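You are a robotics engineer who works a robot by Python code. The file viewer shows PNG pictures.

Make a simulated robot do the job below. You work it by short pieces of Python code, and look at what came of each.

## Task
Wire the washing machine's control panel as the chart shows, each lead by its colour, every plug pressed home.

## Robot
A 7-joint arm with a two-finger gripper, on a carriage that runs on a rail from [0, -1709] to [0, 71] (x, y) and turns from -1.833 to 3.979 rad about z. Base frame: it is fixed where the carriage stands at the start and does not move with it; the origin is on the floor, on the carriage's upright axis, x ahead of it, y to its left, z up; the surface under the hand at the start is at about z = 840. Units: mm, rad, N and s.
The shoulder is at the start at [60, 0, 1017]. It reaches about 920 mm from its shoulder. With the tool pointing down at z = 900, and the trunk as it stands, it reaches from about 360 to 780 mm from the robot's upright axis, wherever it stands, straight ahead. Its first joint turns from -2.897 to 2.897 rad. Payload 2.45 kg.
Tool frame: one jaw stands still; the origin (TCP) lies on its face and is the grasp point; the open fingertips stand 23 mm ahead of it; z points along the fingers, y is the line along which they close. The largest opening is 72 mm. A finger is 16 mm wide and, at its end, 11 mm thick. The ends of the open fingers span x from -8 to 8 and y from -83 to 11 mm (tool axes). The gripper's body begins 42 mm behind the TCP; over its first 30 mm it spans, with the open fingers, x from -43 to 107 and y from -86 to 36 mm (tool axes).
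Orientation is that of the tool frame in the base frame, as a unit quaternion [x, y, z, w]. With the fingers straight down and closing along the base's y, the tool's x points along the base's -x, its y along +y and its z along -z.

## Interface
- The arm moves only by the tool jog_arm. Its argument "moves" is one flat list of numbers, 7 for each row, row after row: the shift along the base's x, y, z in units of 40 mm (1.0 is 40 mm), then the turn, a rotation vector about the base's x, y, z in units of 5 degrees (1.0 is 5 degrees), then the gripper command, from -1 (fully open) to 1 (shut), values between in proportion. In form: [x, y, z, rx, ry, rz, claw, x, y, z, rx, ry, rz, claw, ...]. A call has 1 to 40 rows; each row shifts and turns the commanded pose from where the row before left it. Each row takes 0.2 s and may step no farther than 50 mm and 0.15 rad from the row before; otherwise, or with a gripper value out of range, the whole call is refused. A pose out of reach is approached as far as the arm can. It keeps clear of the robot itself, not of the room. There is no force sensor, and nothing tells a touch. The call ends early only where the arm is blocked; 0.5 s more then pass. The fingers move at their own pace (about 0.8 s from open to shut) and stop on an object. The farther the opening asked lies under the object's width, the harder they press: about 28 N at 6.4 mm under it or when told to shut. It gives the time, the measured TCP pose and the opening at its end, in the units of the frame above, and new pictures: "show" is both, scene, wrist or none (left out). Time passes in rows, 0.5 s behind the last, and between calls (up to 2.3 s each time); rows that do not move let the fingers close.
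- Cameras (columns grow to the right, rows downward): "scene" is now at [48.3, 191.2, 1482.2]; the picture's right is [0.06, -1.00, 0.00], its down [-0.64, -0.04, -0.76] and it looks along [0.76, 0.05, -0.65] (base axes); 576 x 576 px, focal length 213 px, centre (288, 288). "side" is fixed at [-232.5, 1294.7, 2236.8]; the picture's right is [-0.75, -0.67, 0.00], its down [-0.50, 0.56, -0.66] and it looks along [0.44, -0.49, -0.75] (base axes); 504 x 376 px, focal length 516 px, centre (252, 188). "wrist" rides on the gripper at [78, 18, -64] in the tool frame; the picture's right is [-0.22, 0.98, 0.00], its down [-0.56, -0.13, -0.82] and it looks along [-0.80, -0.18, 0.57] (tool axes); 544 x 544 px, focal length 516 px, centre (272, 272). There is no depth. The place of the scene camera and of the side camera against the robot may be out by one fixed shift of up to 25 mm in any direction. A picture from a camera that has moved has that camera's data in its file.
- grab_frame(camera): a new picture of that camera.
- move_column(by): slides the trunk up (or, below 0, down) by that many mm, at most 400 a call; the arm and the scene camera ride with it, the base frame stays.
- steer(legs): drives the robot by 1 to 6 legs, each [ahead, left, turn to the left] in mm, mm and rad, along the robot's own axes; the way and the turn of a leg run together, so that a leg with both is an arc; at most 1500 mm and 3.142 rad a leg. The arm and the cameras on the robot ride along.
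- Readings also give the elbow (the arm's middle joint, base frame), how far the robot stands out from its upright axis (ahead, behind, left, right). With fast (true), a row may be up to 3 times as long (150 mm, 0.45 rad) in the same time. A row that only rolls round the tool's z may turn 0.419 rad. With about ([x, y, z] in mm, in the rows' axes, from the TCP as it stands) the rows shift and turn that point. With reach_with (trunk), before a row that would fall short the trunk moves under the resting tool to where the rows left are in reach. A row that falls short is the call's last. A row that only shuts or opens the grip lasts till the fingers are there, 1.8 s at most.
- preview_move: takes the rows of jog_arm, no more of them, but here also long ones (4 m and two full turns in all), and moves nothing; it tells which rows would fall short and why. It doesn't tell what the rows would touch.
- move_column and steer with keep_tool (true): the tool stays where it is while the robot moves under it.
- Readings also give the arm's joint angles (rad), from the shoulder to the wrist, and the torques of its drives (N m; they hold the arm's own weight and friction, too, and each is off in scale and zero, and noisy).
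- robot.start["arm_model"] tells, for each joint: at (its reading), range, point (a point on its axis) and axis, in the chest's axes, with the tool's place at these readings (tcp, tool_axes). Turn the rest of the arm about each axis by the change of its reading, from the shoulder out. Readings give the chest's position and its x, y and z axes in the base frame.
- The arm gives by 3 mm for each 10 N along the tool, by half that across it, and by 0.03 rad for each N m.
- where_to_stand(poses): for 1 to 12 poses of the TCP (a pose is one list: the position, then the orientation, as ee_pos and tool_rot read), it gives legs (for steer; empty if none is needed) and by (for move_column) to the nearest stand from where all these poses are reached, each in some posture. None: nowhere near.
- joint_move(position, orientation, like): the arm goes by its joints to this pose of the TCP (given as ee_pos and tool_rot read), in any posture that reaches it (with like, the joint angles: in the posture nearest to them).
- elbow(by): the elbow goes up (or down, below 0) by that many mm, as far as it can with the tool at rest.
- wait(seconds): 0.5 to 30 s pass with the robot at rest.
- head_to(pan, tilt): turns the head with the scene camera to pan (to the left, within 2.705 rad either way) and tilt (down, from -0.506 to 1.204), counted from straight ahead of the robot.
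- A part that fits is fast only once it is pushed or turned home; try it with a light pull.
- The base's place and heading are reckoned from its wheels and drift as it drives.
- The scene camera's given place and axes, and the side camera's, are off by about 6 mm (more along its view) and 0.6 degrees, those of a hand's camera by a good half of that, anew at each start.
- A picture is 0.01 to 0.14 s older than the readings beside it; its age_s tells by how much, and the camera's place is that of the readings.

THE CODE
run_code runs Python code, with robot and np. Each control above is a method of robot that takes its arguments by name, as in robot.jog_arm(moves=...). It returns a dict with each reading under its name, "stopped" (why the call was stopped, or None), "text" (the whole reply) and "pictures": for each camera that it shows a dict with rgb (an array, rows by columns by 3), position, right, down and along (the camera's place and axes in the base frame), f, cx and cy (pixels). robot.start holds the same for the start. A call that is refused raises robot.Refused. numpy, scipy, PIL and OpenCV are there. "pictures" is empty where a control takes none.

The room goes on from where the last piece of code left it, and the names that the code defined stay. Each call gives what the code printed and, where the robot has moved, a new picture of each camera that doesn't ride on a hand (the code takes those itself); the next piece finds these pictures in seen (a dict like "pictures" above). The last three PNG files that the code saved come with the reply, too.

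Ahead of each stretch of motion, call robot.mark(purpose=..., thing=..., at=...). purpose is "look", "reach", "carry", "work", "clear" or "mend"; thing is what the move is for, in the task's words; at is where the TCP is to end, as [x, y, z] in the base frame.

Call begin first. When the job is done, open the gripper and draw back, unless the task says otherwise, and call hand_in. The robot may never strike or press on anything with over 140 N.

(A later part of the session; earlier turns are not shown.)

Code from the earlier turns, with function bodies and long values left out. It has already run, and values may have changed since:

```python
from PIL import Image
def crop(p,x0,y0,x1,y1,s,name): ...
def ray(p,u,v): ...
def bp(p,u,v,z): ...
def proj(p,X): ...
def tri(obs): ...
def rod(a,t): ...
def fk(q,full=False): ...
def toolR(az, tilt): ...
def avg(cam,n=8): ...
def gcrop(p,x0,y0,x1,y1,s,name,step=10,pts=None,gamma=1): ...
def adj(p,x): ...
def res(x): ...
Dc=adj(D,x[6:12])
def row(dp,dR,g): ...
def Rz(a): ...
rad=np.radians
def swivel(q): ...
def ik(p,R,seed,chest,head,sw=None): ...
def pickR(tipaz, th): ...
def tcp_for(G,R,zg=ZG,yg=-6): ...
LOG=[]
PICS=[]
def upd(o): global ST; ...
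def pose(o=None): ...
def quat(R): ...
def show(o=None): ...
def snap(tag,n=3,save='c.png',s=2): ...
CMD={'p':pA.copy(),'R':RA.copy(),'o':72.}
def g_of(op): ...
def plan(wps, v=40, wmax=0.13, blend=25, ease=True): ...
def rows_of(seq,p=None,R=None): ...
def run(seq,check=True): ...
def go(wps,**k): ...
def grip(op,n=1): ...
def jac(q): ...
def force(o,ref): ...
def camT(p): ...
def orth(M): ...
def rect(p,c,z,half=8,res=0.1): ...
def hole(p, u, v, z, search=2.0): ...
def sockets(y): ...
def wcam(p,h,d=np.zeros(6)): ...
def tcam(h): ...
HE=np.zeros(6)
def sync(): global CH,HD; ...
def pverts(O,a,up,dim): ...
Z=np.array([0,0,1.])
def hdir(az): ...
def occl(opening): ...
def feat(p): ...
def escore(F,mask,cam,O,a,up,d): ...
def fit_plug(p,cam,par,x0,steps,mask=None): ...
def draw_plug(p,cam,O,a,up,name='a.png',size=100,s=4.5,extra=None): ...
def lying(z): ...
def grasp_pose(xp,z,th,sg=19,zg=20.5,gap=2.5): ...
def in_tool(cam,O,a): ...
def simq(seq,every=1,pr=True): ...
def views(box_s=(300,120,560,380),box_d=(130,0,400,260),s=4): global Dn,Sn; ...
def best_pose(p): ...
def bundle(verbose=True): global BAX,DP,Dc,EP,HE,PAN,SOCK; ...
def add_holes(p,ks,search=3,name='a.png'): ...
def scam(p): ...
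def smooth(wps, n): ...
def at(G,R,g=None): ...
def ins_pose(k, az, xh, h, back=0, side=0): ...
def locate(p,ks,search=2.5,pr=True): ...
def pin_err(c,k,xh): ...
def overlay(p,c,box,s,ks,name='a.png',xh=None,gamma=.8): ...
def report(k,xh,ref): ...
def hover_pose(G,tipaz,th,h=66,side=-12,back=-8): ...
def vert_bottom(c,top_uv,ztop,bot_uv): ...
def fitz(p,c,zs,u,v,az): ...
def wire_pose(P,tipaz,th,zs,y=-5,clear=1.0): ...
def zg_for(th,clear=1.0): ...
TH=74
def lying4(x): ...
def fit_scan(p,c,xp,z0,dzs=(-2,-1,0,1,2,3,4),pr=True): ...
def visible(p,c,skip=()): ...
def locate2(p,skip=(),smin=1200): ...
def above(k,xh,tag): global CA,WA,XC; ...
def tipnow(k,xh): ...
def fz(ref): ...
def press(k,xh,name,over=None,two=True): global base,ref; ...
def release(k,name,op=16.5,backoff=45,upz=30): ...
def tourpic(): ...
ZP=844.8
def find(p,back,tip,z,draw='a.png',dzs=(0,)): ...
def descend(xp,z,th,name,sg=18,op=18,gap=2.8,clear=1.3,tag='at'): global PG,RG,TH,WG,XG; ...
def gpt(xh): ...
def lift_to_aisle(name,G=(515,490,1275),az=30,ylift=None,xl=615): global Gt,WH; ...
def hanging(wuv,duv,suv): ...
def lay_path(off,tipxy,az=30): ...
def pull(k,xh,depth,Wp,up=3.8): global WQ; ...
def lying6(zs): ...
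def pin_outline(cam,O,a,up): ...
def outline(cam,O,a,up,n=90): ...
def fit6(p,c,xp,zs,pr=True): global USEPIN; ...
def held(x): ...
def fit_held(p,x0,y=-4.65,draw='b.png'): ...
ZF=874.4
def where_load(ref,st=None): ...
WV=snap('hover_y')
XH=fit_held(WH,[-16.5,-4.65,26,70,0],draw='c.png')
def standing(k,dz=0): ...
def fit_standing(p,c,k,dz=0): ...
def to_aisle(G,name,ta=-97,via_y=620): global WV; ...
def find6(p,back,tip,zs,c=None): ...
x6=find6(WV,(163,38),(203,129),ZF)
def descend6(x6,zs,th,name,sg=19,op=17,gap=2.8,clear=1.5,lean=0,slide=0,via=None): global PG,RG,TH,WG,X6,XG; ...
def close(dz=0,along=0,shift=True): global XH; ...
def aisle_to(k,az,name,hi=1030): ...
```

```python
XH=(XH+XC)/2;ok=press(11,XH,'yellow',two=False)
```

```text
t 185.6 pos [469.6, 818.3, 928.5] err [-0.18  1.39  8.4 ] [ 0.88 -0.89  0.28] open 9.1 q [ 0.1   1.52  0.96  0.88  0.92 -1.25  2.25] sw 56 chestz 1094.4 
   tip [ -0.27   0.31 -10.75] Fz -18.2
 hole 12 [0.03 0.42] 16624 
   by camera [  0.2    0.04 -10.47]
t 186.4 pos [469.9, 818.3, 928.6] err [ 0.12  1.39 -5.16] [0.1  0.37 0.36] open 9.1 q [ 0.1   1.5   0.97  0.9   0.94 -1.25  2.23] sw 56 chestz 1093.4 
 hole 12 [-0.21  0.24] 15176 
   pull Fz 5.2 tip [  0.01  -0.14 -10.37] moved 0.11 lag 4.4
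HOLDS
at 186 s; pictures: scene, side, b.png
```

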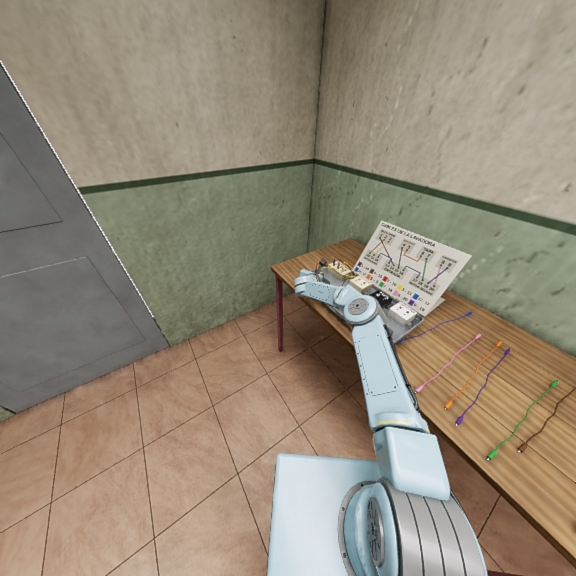

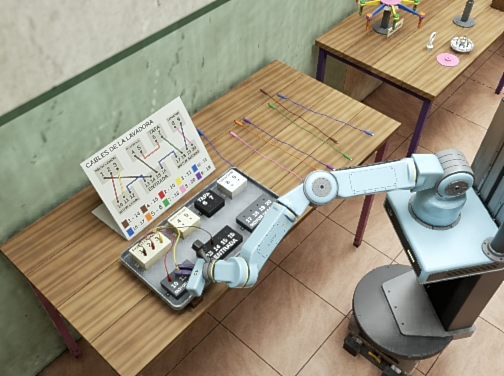

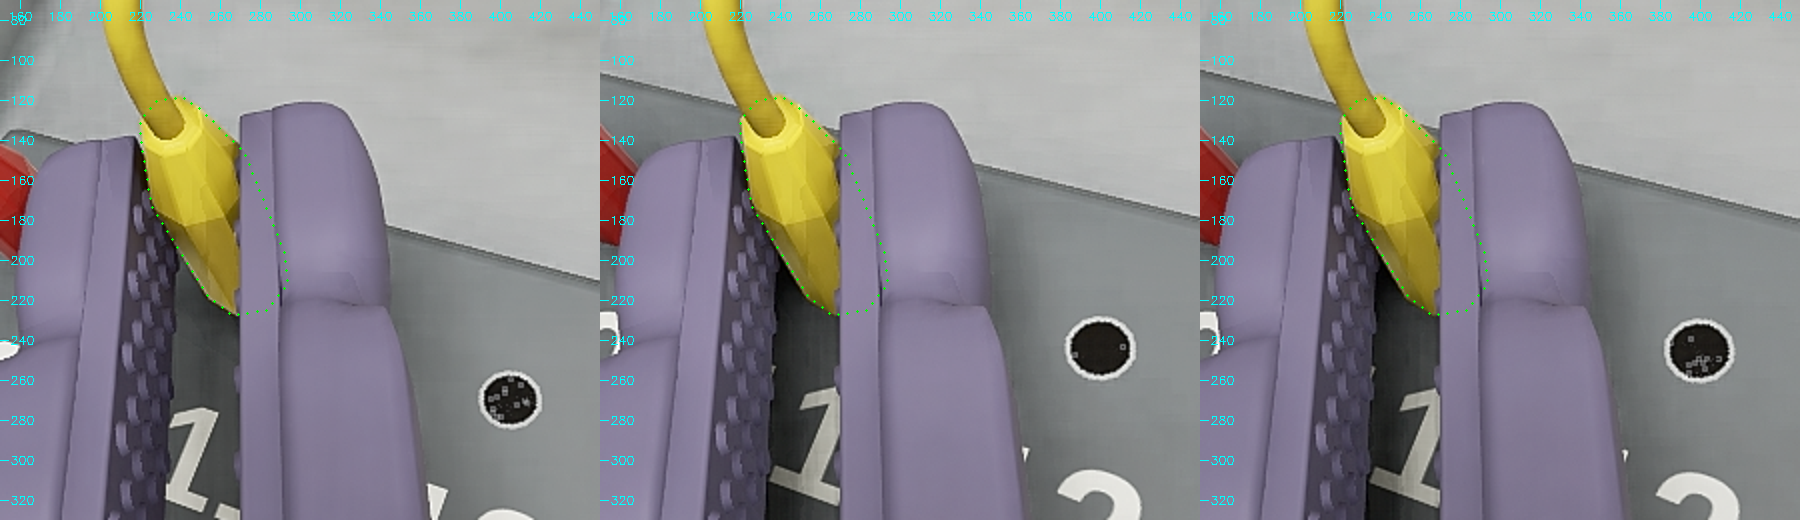

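```python
release(11,'yellow')
print(CMD, ST.keys() if hasattr(ST,'keys') else ST)
import inspect
```

```text
t 187.8 pos [430.5, 794.5, 961.0] err [-0.15  0.01 -0.46] [-0.12 -0.04 -0.02] open 15.9 q [ 0.17  1.41  1.02  1.17  1.01 -1.48  2.35] sw 58 chestz 1093.2 
{'p': array([430.65, 794.49, 961.46]), 'R': array([[ 0.27,  0.44,  0.86],
       [ 0.13, -0.9 ,  0.42],
       [ 0.95,  0.  , -0.3 ]]), 'o': 16.5} dict_keys(['stopped', 'text', 't', 'ee_pos', 'tool_rot', 'opening', 'joint angles', 'joint torques', 'elbow', "joints allow a turn about the tool's z of", 'trunk travel left (down, up)', 'robot x, y, heading', 'stands out', 'chest position', 'chest axes', 'head pan, tilt', 'pictures'])
at 188 s; pictures: scene, side
```

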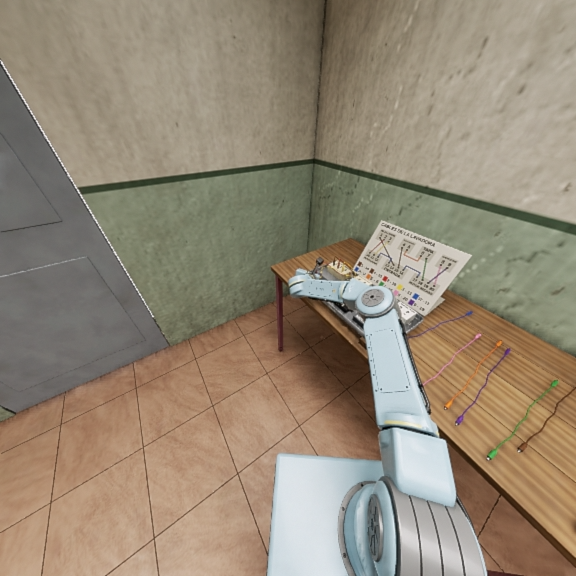

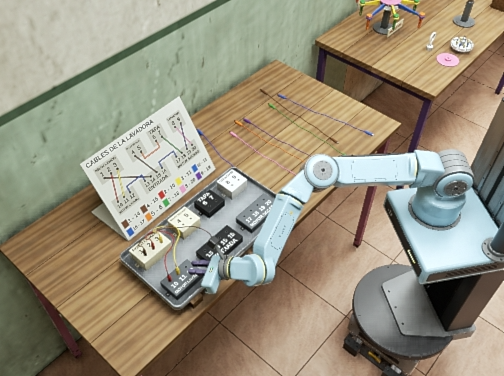

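```python
W=snap('after11')
views(box_s=(290,220,470,370),box_d=(110,160,290,320),s=5)
for l in LOG[-22:]:
    print(l['t'],l['ee_pos'],l['opening'],np.round(l['joint angles'],2))
```

```text
130.5 [414.4, 789.4, 1074.4] 18.5 [-0.59  1.06 -0.6   1.21  1.96 -0.55  2.26]
132.2 [409.6, 689.5, 1090.4] 18.5 [-0.35  0.78 -0.13  1.57  1.7  -0.92  2.54]
135.7 [440.4, 470.6, 1099.5] 18.5 [ 0.74  0.59  0.93  2.06  1.7  -1.12  2.39]
139.0 [520.4, 141.0, 1030.2] 18.5 [ 1.68  0.94  1.28  1.91  2.45 -1.31  1.18]
140.7 [567.4, 44.7, 903.0] 18.5 [ 1.54  1.24  1.    1.44  2.72 -1.72  0.94]
141.9 [534.6, 44.7, 865.6] 17.0 [ 1.61  1.28  1.    1.6   2.57 -1.58  0.98]
142.8 [535.0, 46.4, 865.1] 8.7 [ 1.61  1.28  1.    1.6   2.57 -1.58  0.98]
149.6 [502.8, 447.5, 1287.3] 8.7 [ 1.33  0.7   1.62  1.93  1.42 -1.02  1.84]
151.8 [503.8, 447.5, 1286.8] 8.7 [ 1.33  0.7   1.62  1.93  1.42 -1.02  1.84]
158.8 [503.8, 447.5, 1286.8] 8.7 [ 1.33  0.7   1.62  1.93  1.42 -1.02  1.84]
166.3 [585.8, 781.0, 959.8] 8.7 [ 0.26  1.52  1.11  0.75  0.83 -0.92  1.87]
169.1 [583.8, 780.2, 950.1] 8.7 [ 0.26  1.54  1.1   0.76  0.8  -0.92  1.9 ]
170.5 [583.0, 780.3, 943.9] 8.7 [ 0.25  1.56  1.09  0.74  0.78 -0.92  1.92]
172.3 [583.5, 780.7, 944.4] 8.7 [ 0.26  1.54  1.1   0.75  0.81 -0.92  1.89]
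173.8 [546.8, 755.9, 977.2] 15.9 [ 0.38  1.45  1.15  1.1   0.84 -1.16  2.05]
177.2 [559.7, 517.7, 948.9] 19.9 [ 0.61  1.38  1.23  0.92  2.53 -2.01  0.39]
179.3 [538.5, 501.2, 899.2] 14.1 [ 0.66  1.45  1.23  0.99  2.58 -1.98  0.48]
180.0 [538.5, 501.7, 899.1] 9.1 [ 0.66  1.45  1.22  0.99  2.58 -1.98  0.48]
184.2 [470.6, 819.8, 946.1] 9.1 [ 0.1   1.49  0.98  0.89  0.96 -1.25  2.2 ]
185.6 [469.6, 818.3, 928.5] 9.1 [ 0.1   1.52  0.96  0.88  0.92 -1.25  2.25]
186.4 [469.9, 818.3, 928.6] 9.1 [ 0.1   1.5   0.97  0.9   0.94 -1.25  2.23]
187.8 [430.5, 794.5, 961.0] 15.9 [ 0.17  1.41  1.02  1.17  1.01 -1.48  2.35]
at 188 s; pictures: c.png, a.png, b.png
```

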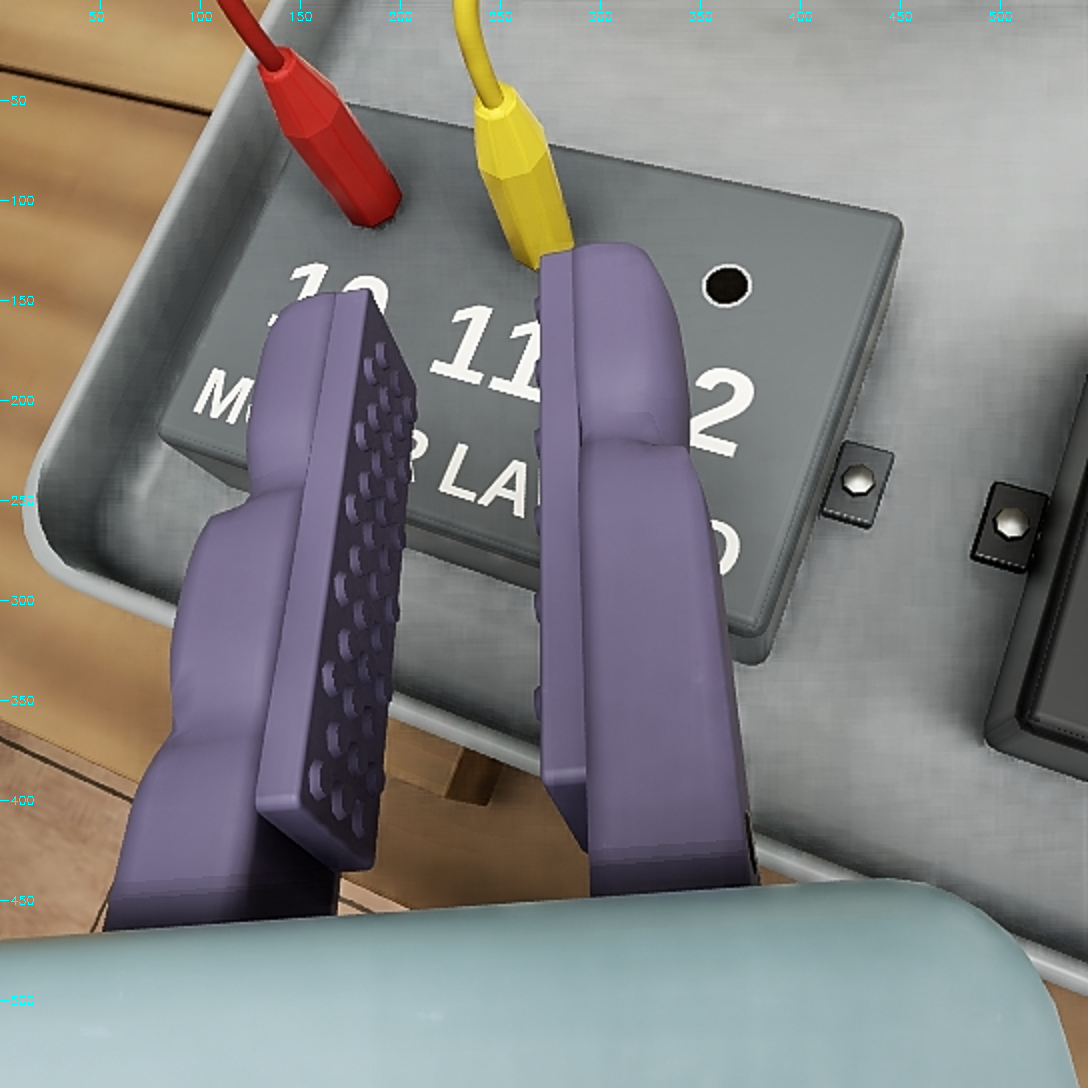

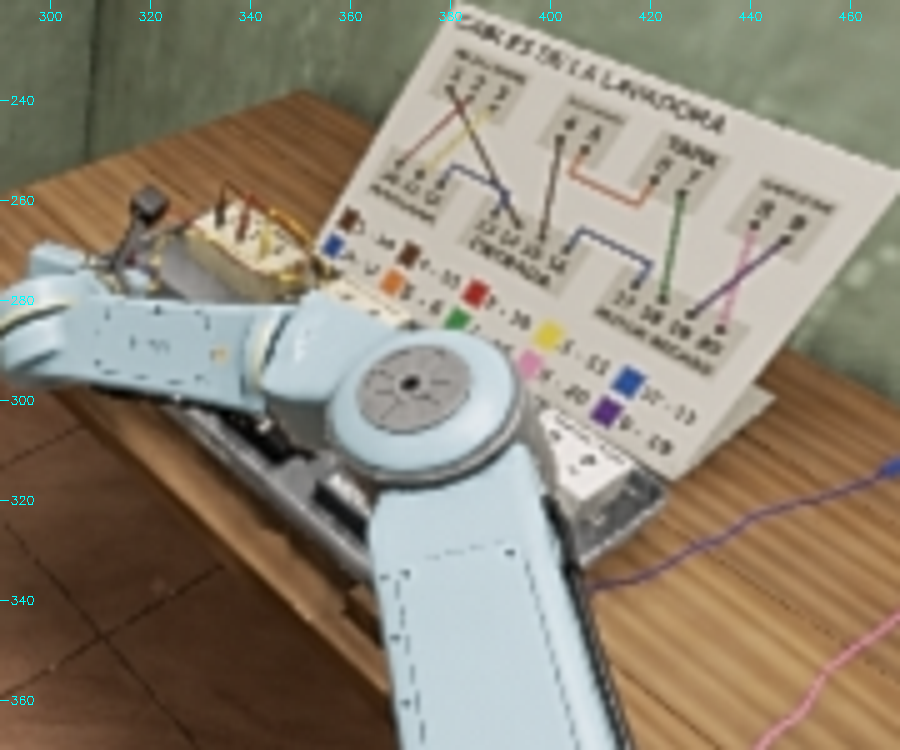

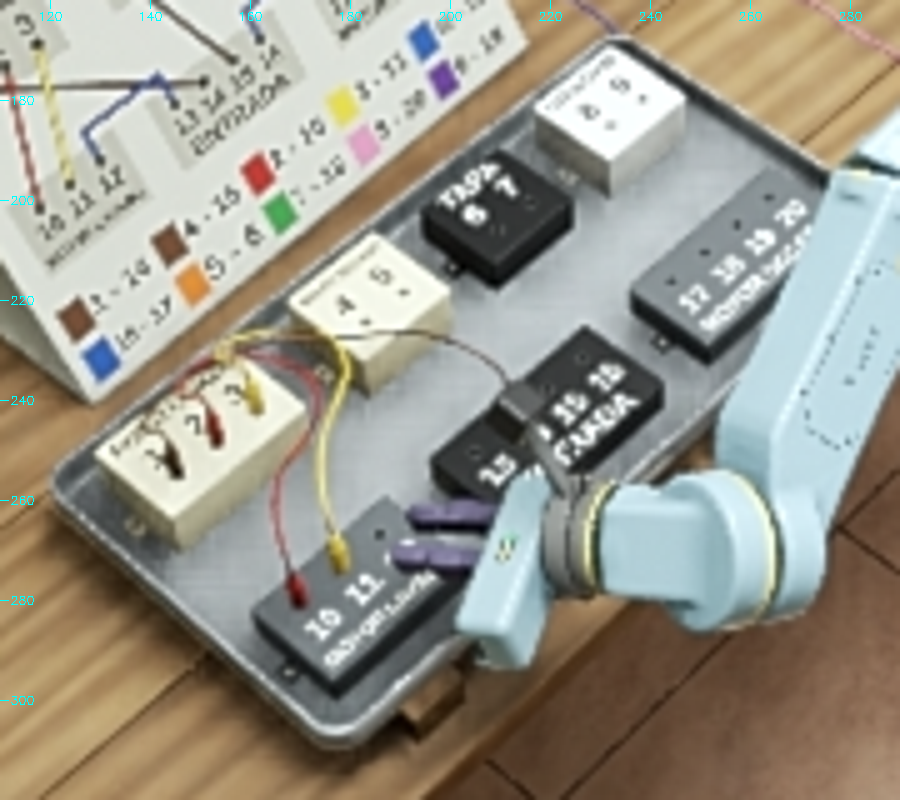

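```python
def to_table(G,tipaz,th,mid=None,pr=True,h=70):
    ph,Rh=hover_pose([G[0],G[1],ZP],tipaz,th,h=h,side=-12,back=-18)
    p0=CMD['p'];az0=np.degrees(np.arctan2(CMD['R'][1,2],CMD['R'][0,2]));azh=tipaz-180
    y1=p0[1]-30;y3=ph[1]+110
    wps=mid or [([min(p0[0],440)-12,y1,1020],toolR(rad(az0-2),rad(60)),20),([440,(y1+y3)/2-20,1040],toolR(rad((az0+azh)/2),rad(32)),20),([ph[0]-35,y3,1000],toolR(rad(azh+4),rad(th-90+16)),20)]
    seq=plan(wps+[(ph+[0,6,28],Rh,20),(ph,Rh,20,20)],v=46,wmax=.145)
    qs=np.array(simq(seq,3,pr));print(len(seq),'j5 max',qs[:,4].max().round(2),'j6 max',qs[:,5].max().round(2),'j7',qs[:,6].min().round(2),qs[:,6].max().round(2))
    return seq,ph
G=np.array([496.3,-1.1])-19*hdir(rad(174))[:2]
seq,ph=to_table(G,174,64)
print(robot.preview_move(moves=rows_of(seq))['text'][:600])
```

```text
0 [426.73 784.71 980.54] [ 0.2   1.36  1.05  1.23  1.12 -1.49  2.32] 0.0 0.11 
3 [ 423.98  675.24 1025.  ] [ 0.45  1.17  1.17  1.6   1.5  -1.58  2.34] 0.0 0.14 
6 [ 432.12  539.07 1032.62] [ 0.77  1.06  1.29  1.93  1.68 -1.57  2.39] 0.0 0.11 
9 [ 441.14  403.06 1039.47] [ 1.13  0.99  1.41  2.14  1.86 -1.47  2.26] 0.0 0.12 
12 [ 476.46  272.11 1022.95] [ 1.47  0.99  1.41  2.1   2.13 -1.3   1.8 ] 0.0 0.17 
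15 [ 511.77  141.16 1006.44] [ 1.67  1.04  1.31  1.89  2.5  -1.45  1.38] 0.0 0.12 
18 [547.76  24.09 954.2 ] [ 1.69  1.19  1.15  1.53  2.77 -1.78  1.18] 0.0 0.14 
21 [560.55 -19.92 899.82] [ 1.67  1.32  1.07  1.34  2.8  -1.89  1.11] 0.0 0.02 
22 j5 max 2.85 j6 max -1.3 j7 1.11 2.39
every row is in reach
at 188 s; pictures: scene, side
```

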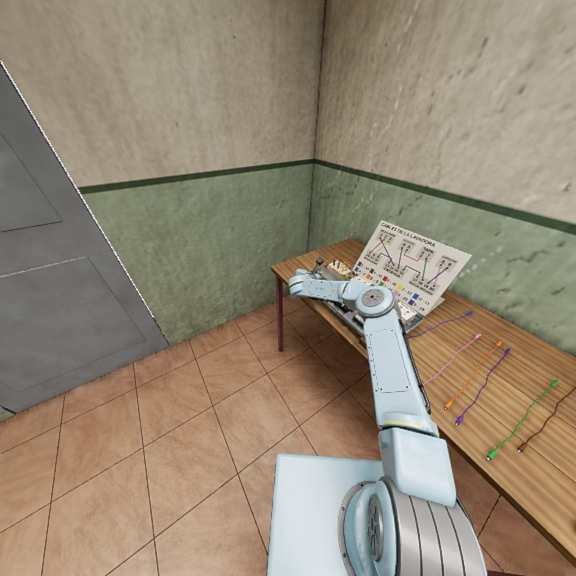

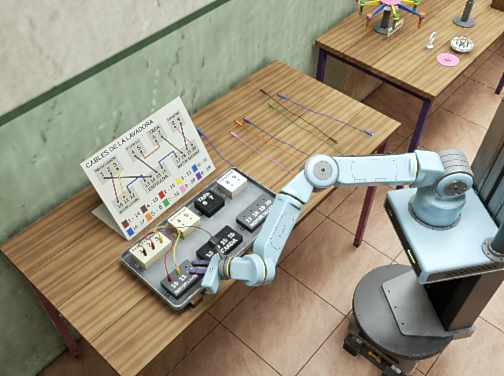

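```python
seq,ph=to_table(G,174,65,pr=False)
robot.mark(purpose='reach',thing='brown lead (for 4-15)',at=[float(v) for v in ph])
run(seq);WV=snap('hover');views(box_s=(400,290,576,520),box_d=(190,60,400,220),s=4)
```

```text
22 j5 max 2.83 j6 max -1.29 j7 1.11 2.39
t 192.5 pos [559.7, -20.6, 899.4] err [ 0.11 -0.78 -1.23] [-0.    0.1   0.13] open 20.1 q [ 1.71  1.38  1.18  1.36  2.74 -1.96  1.2 ] sw 65 chestz 1095.9
at 192 s; pictures: scene, side, c.png, a.png, b.png
```

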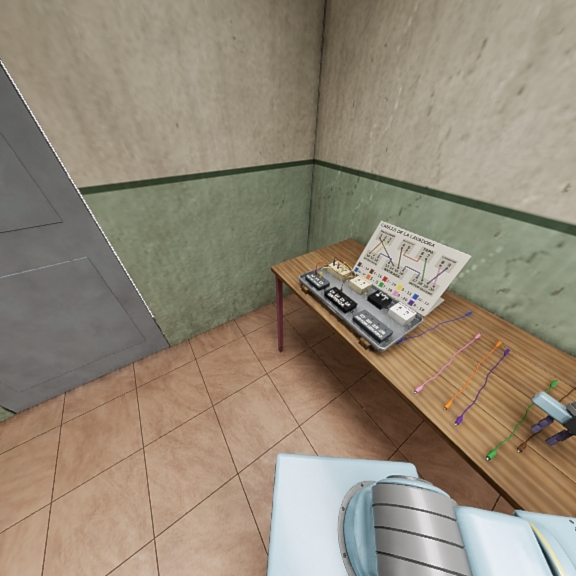

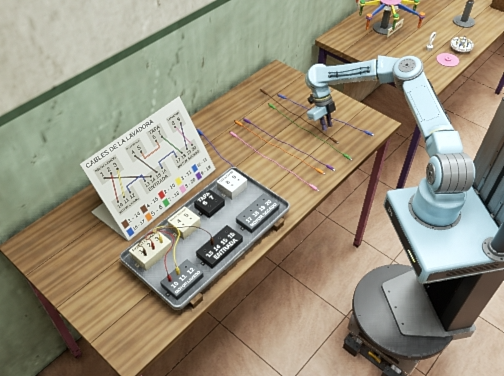

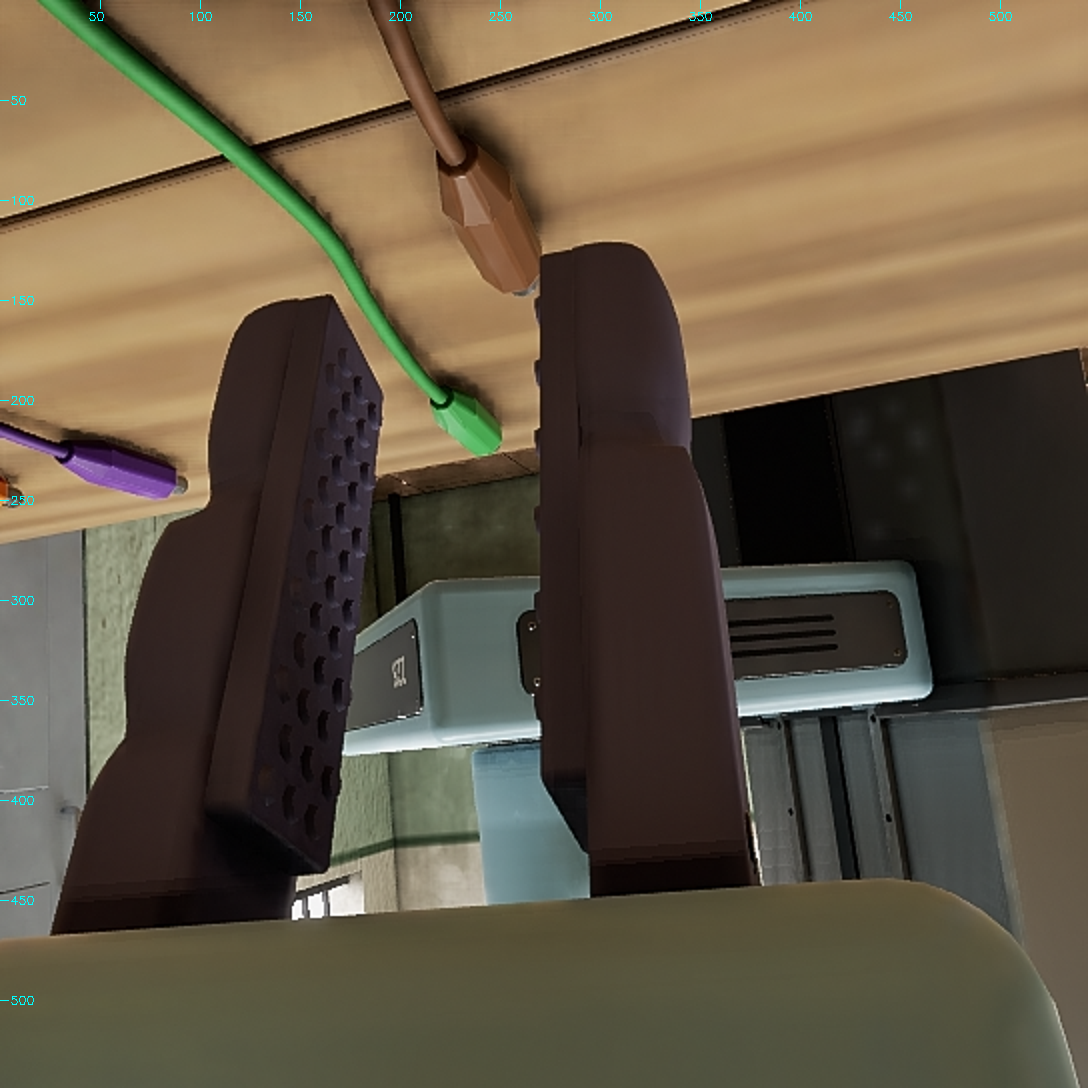

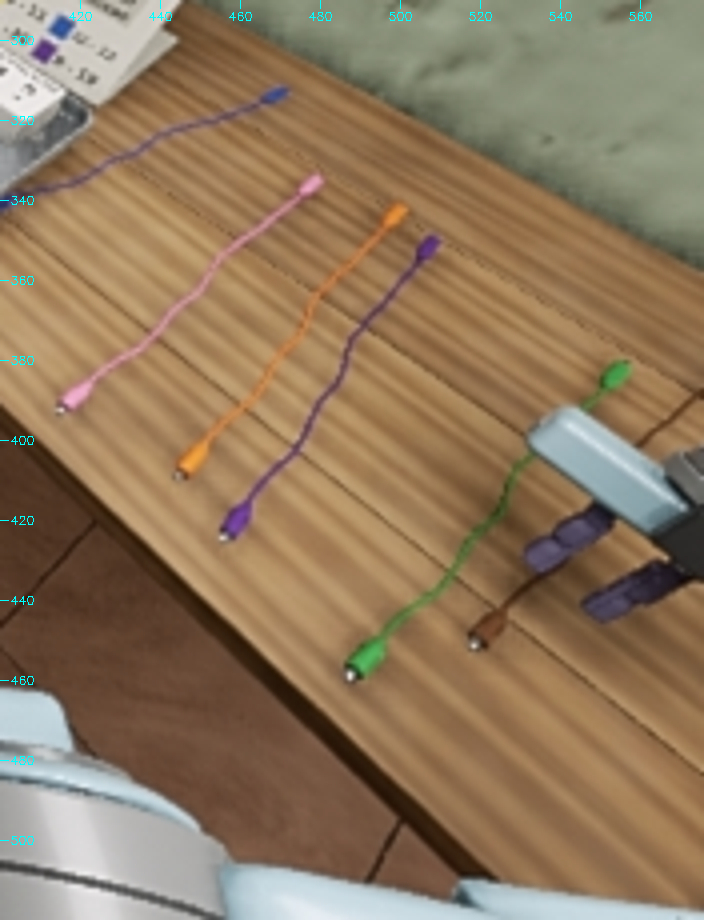

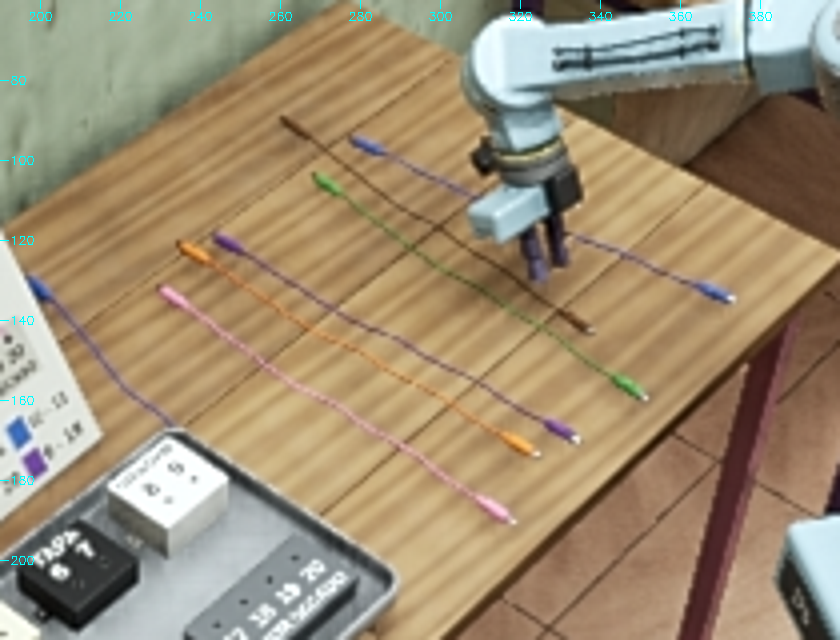

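```python
xp=find(WV,(228,79),(265,144),845.2,dzs=(-1,0,1))
print(xp)
c=wcam(WV,HE)
print('tri back',tri([(c,228,79),(Dc,331.5,138.7),(scam(Sn),525.5,443.5)]))
```

```text
844.2 [494.25   0.14 173.63] 3.54
845.2 [495.86  -0.51 173.8 ] 3.46
846.2 [498.5   -1.06 173.04] 3.32
len 43.8 plug [494.25   0.14 173.63] 844.2 3.54
[494.25   0.14 173.63]
tri back (array([526.31,  -2.3 , 844.21]), [array([-1.7,  3.3]), array([-0.4,  0.2]), array([0.7, 0.8])])
at 192 s; pictures: a.png
```

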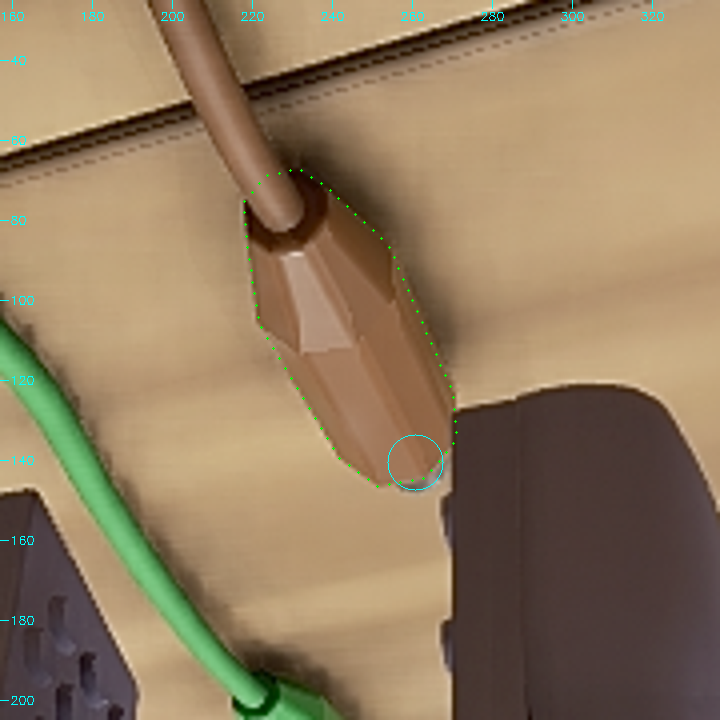

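```python
xp=np.array([495.4,-0.35,173.8])
descend(xp,845.2,65,'brown lead (for 4-15)',sg=19,op=17)
gcrop(WG,0,0,544,544,2,'c.png',step=50);
```

```text
t 193.9 pos [522.0, -10.2, 864.9] err [-1.02  0.49 -0.83] [-0.08 -0.01 -0.  ] open 17.3 q [ 1.77  1.41  1.17  1.53  2.62 -1.84  1.24] sw 66 chestz 1096.9 
plug [492.91   0.09 175.42] 844.2 3.31 in tool [-18.36  -7.24  31.3 ] [-0.91  0.03  0.42] zg 22.74
at 194 s; pictures: scene, side, b.png, c.png
```

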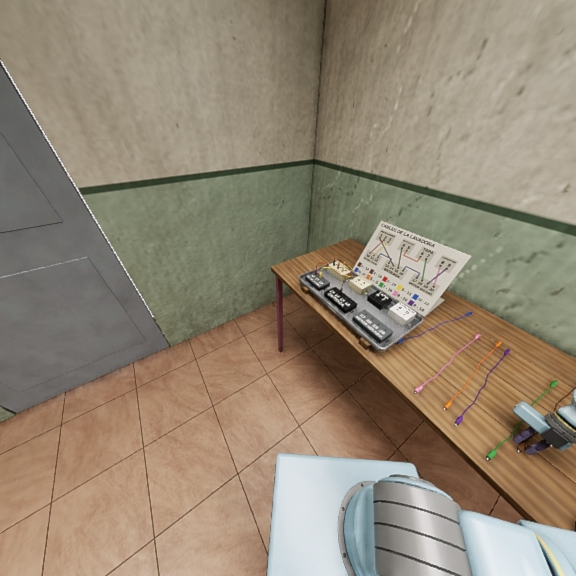

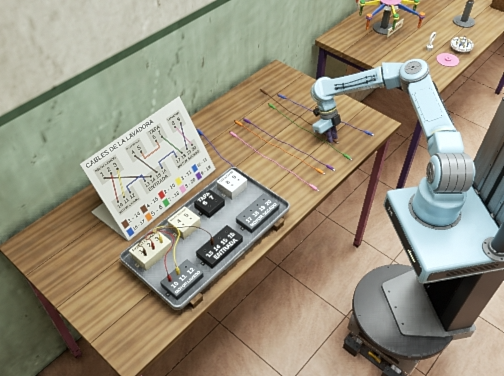

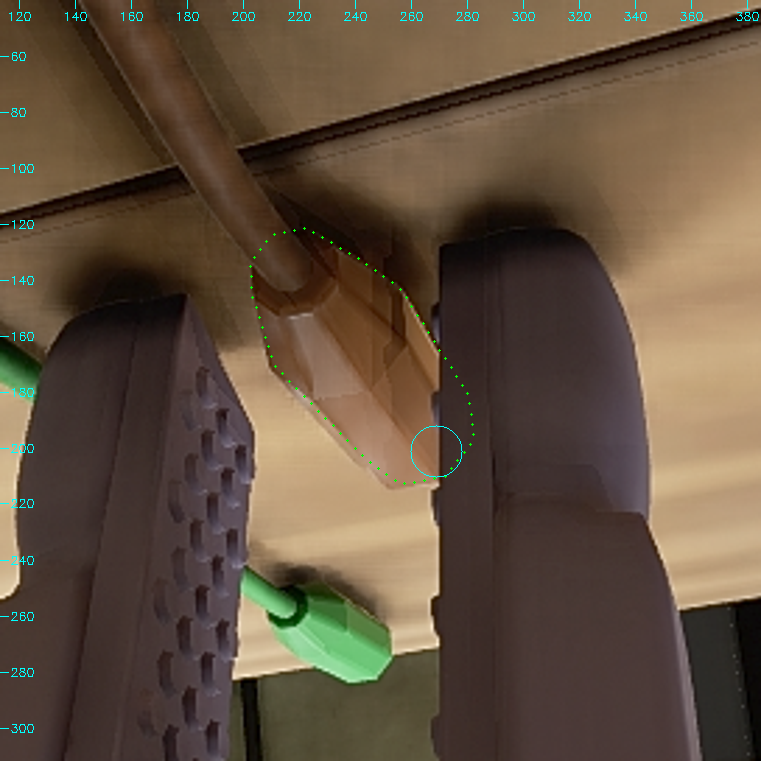

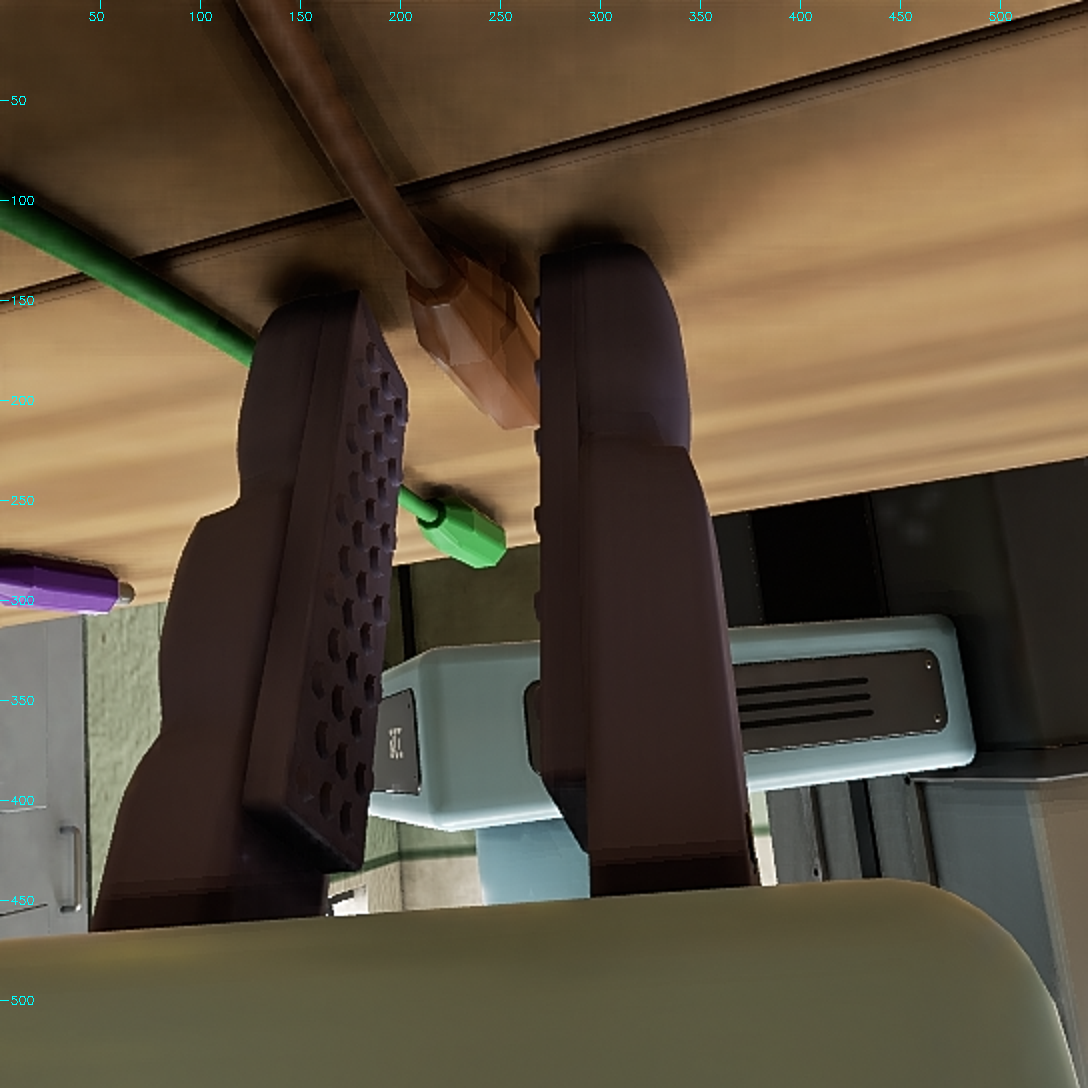

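```python
close(along=1.5)
for p in PICS:
    if p['tag']=='held': print(p['st']['t'],p['st']['opening'],p['tcp'])
hp=[p for p in PICS if p['tag']=='held']
Image.fromarray(np.hstack([gcrop(p,190,90,320,260,2.2,None,step=0) for p in hp[-5:]])).save('b.png')
```

```text
t 194.7 pos [521.3, -7.6, 865.1] err [-0.53  0.15 -0.63] [-0.08 -0.01 -0.  ] open 8.9 q [ 1.77  1.41  1.17  1.53  2.62 -1.84  1.25] sw 66 chestz 1096.9 
held [-17.81  -4.65  29.62  66.1    4.51] [2.46, 2.25, 2.2, 2.0, 1.66, 1.64, 1.63]
zg 21.73 expected [-18.36  -7.24  31.3 ] 65
86.2 9.0 [517.5 299.  864.3]
118.2 9.1 [544.4 521.9 900.8]
142.8 8.7 [535.   46.4 865.1]
180.0 9.1 [538.5 501.7 899.1]
194.7 8.9 [521.3  -7.6 865.1]
at 195 s; pictures: scene, side, a.png, b.png
```

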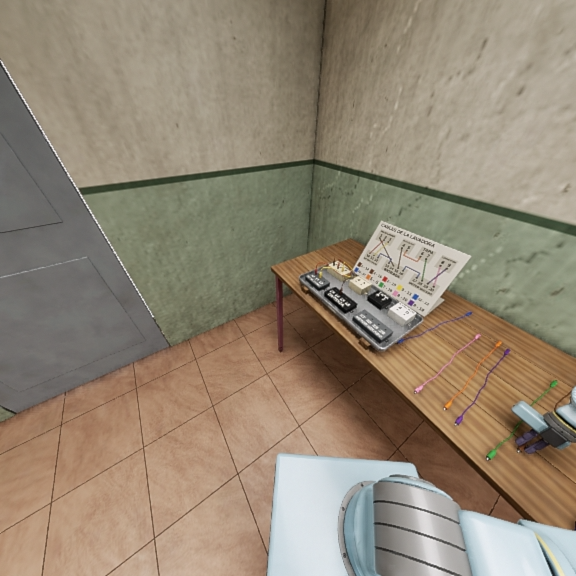

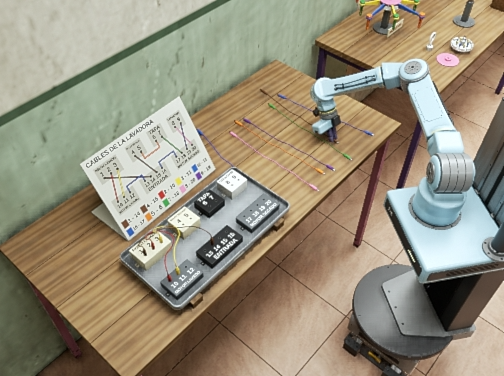

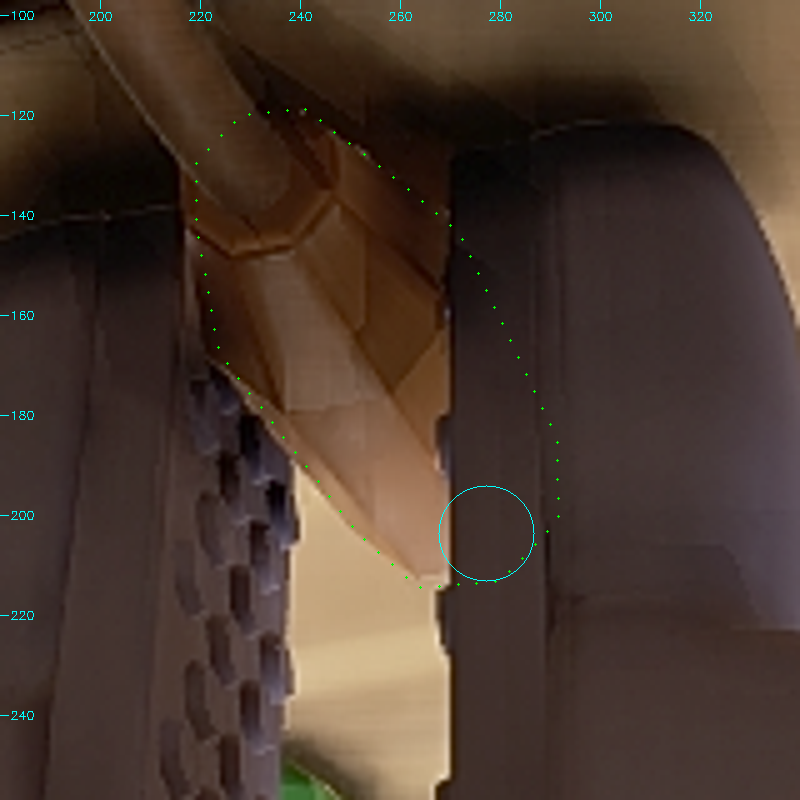

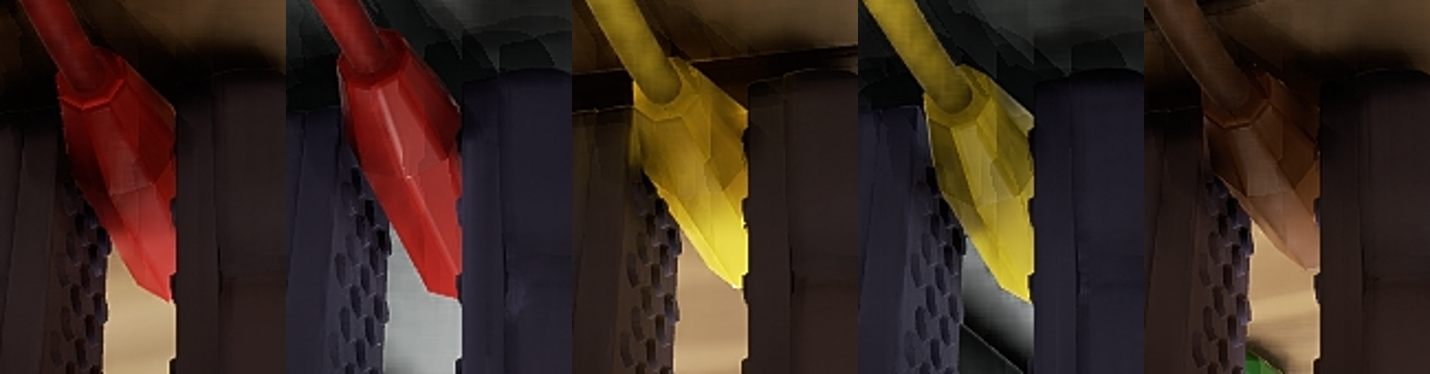

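```python
lift_to_aisle('brown lead (for 4-15)',G=(520,440,1282),az=30,ylift=-20,xl=630)
upd(robot.wait(seconds=3))
WH=snap('over_aisle',n=1);views(box_s=(360,230,460,350),box_d=(200,140,300,240),s=6)
```

```text
t 202.2 pos [505.0, 426.7, 1290.2] err [-0.12  0.66 -0.6 ] [ 0.24 -0.1  -0.13] open 8.9 q [ 1.35  0.95  1.85  1.95  1.51 -1.34  1.75] sw 70 chestz 1095.8
at 209 s; pictures: scene, side, c.png, a.png, b.png
```

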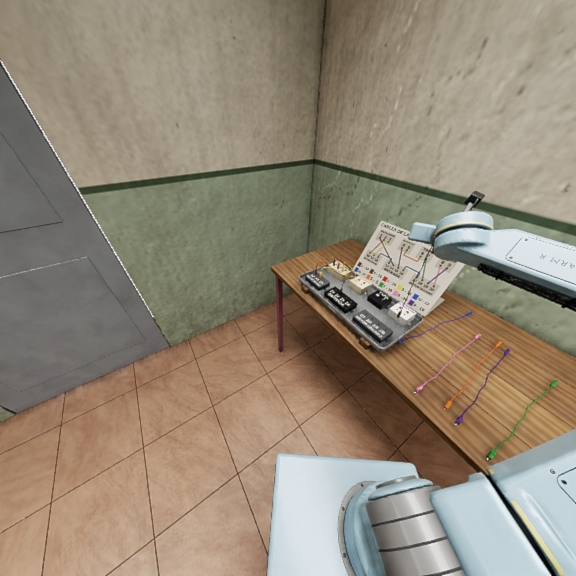

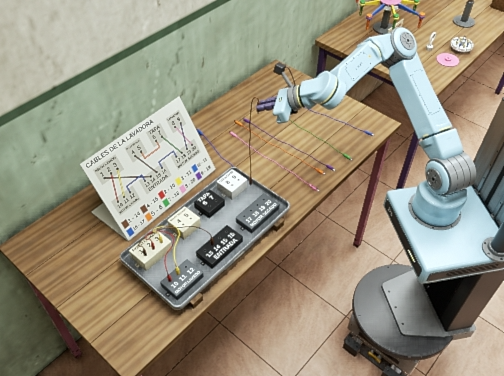

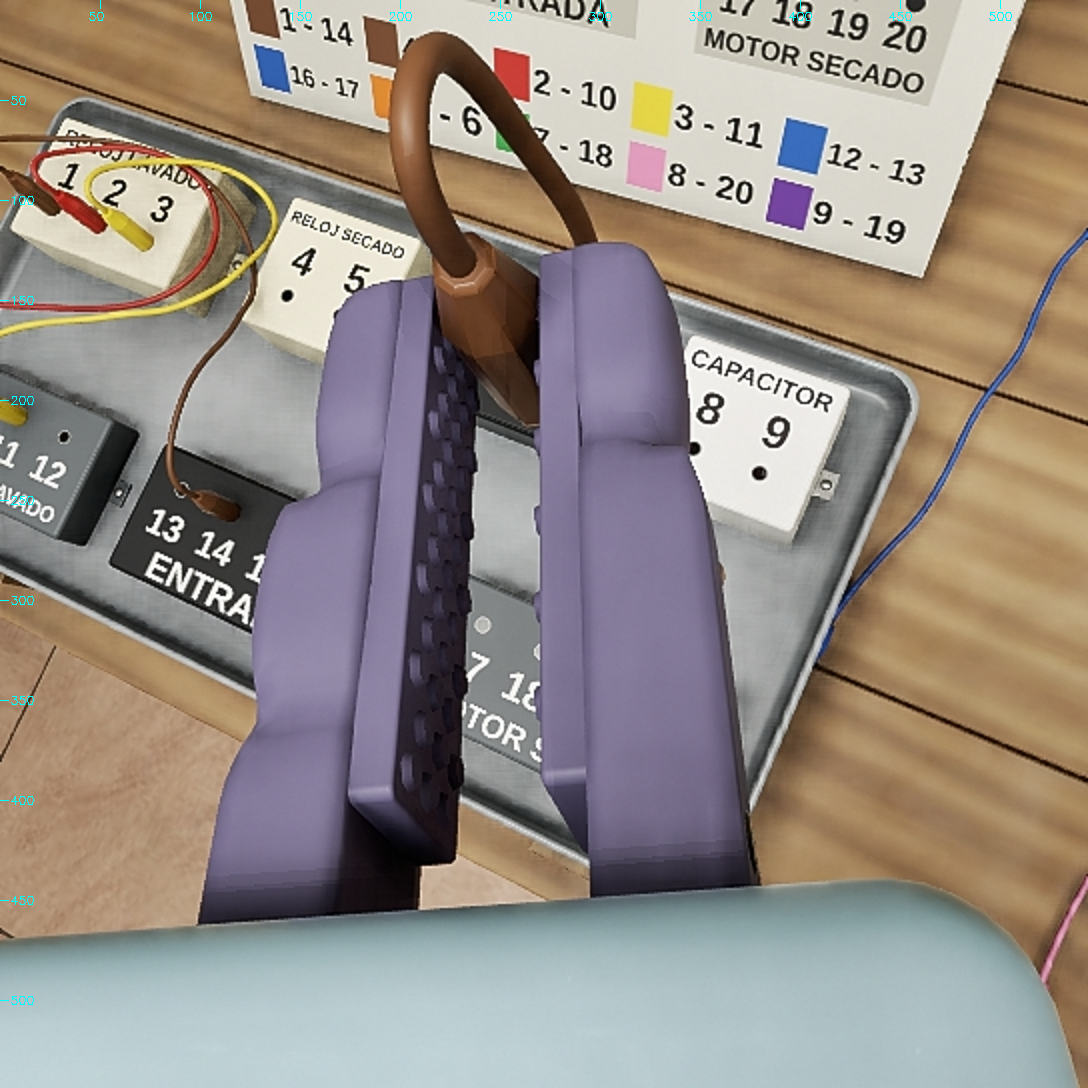

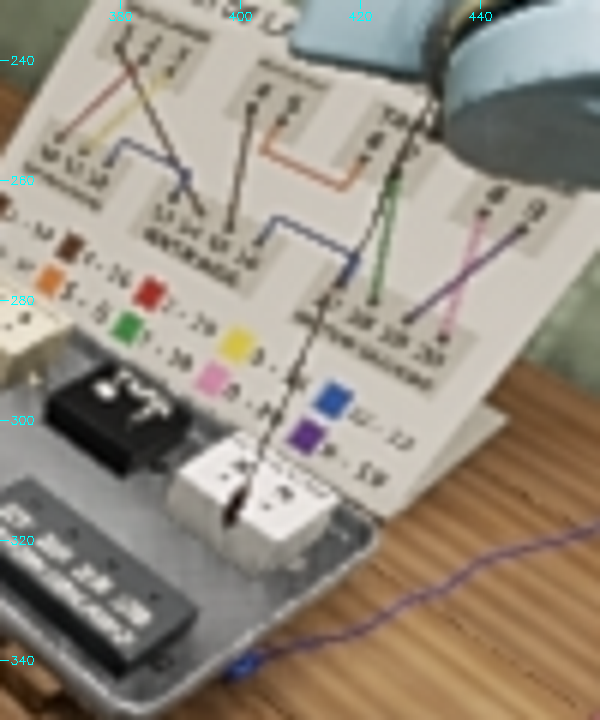

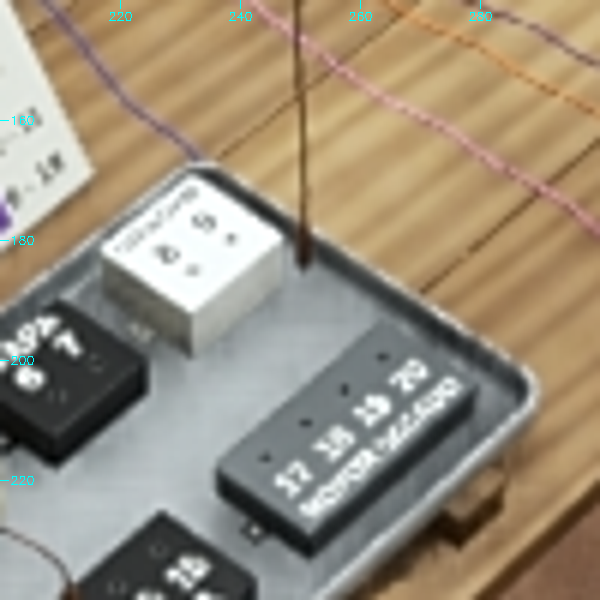

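```python
XC=fit_held(WH,XH,draw='a.png')
XH=(XH+XC)/2;Gt=gpt(XH)
off=hanging(None,(250.5,181.5),(399.3,314.3))
print(proj(wcam(WH,HE),CMD['p']+CMD['R']@Gt+off))
ims=[]
for i in range(4):
    d=robot.grab_frame(camera='side')['pictures']['side'];s=robot.grab_frame(camera='scene')['pictures']['scene']
    ims.append(np.vstack([gcrop(d,230,160,270,200,6,None,step=10),gcrop(s,380,295,420,335,6,None,step=10)]))
Image.fromarray(np.hstack(ims)).save('b.png')
```

```text
held [-15.6   -4.65  28.44  65.14  -2.79] [3.54, 3.25, 2.97, 2.94, 2.91, 2.86, 2.82]
hanging [541.65 447.92 953.61] [array([0.1, 0.3]), array([ 0.2, -0.1])] offset [  21.86    8.04 -328.5 ]
[349.67 288.15]
at 209 s; pictures: a.png, b.png
```

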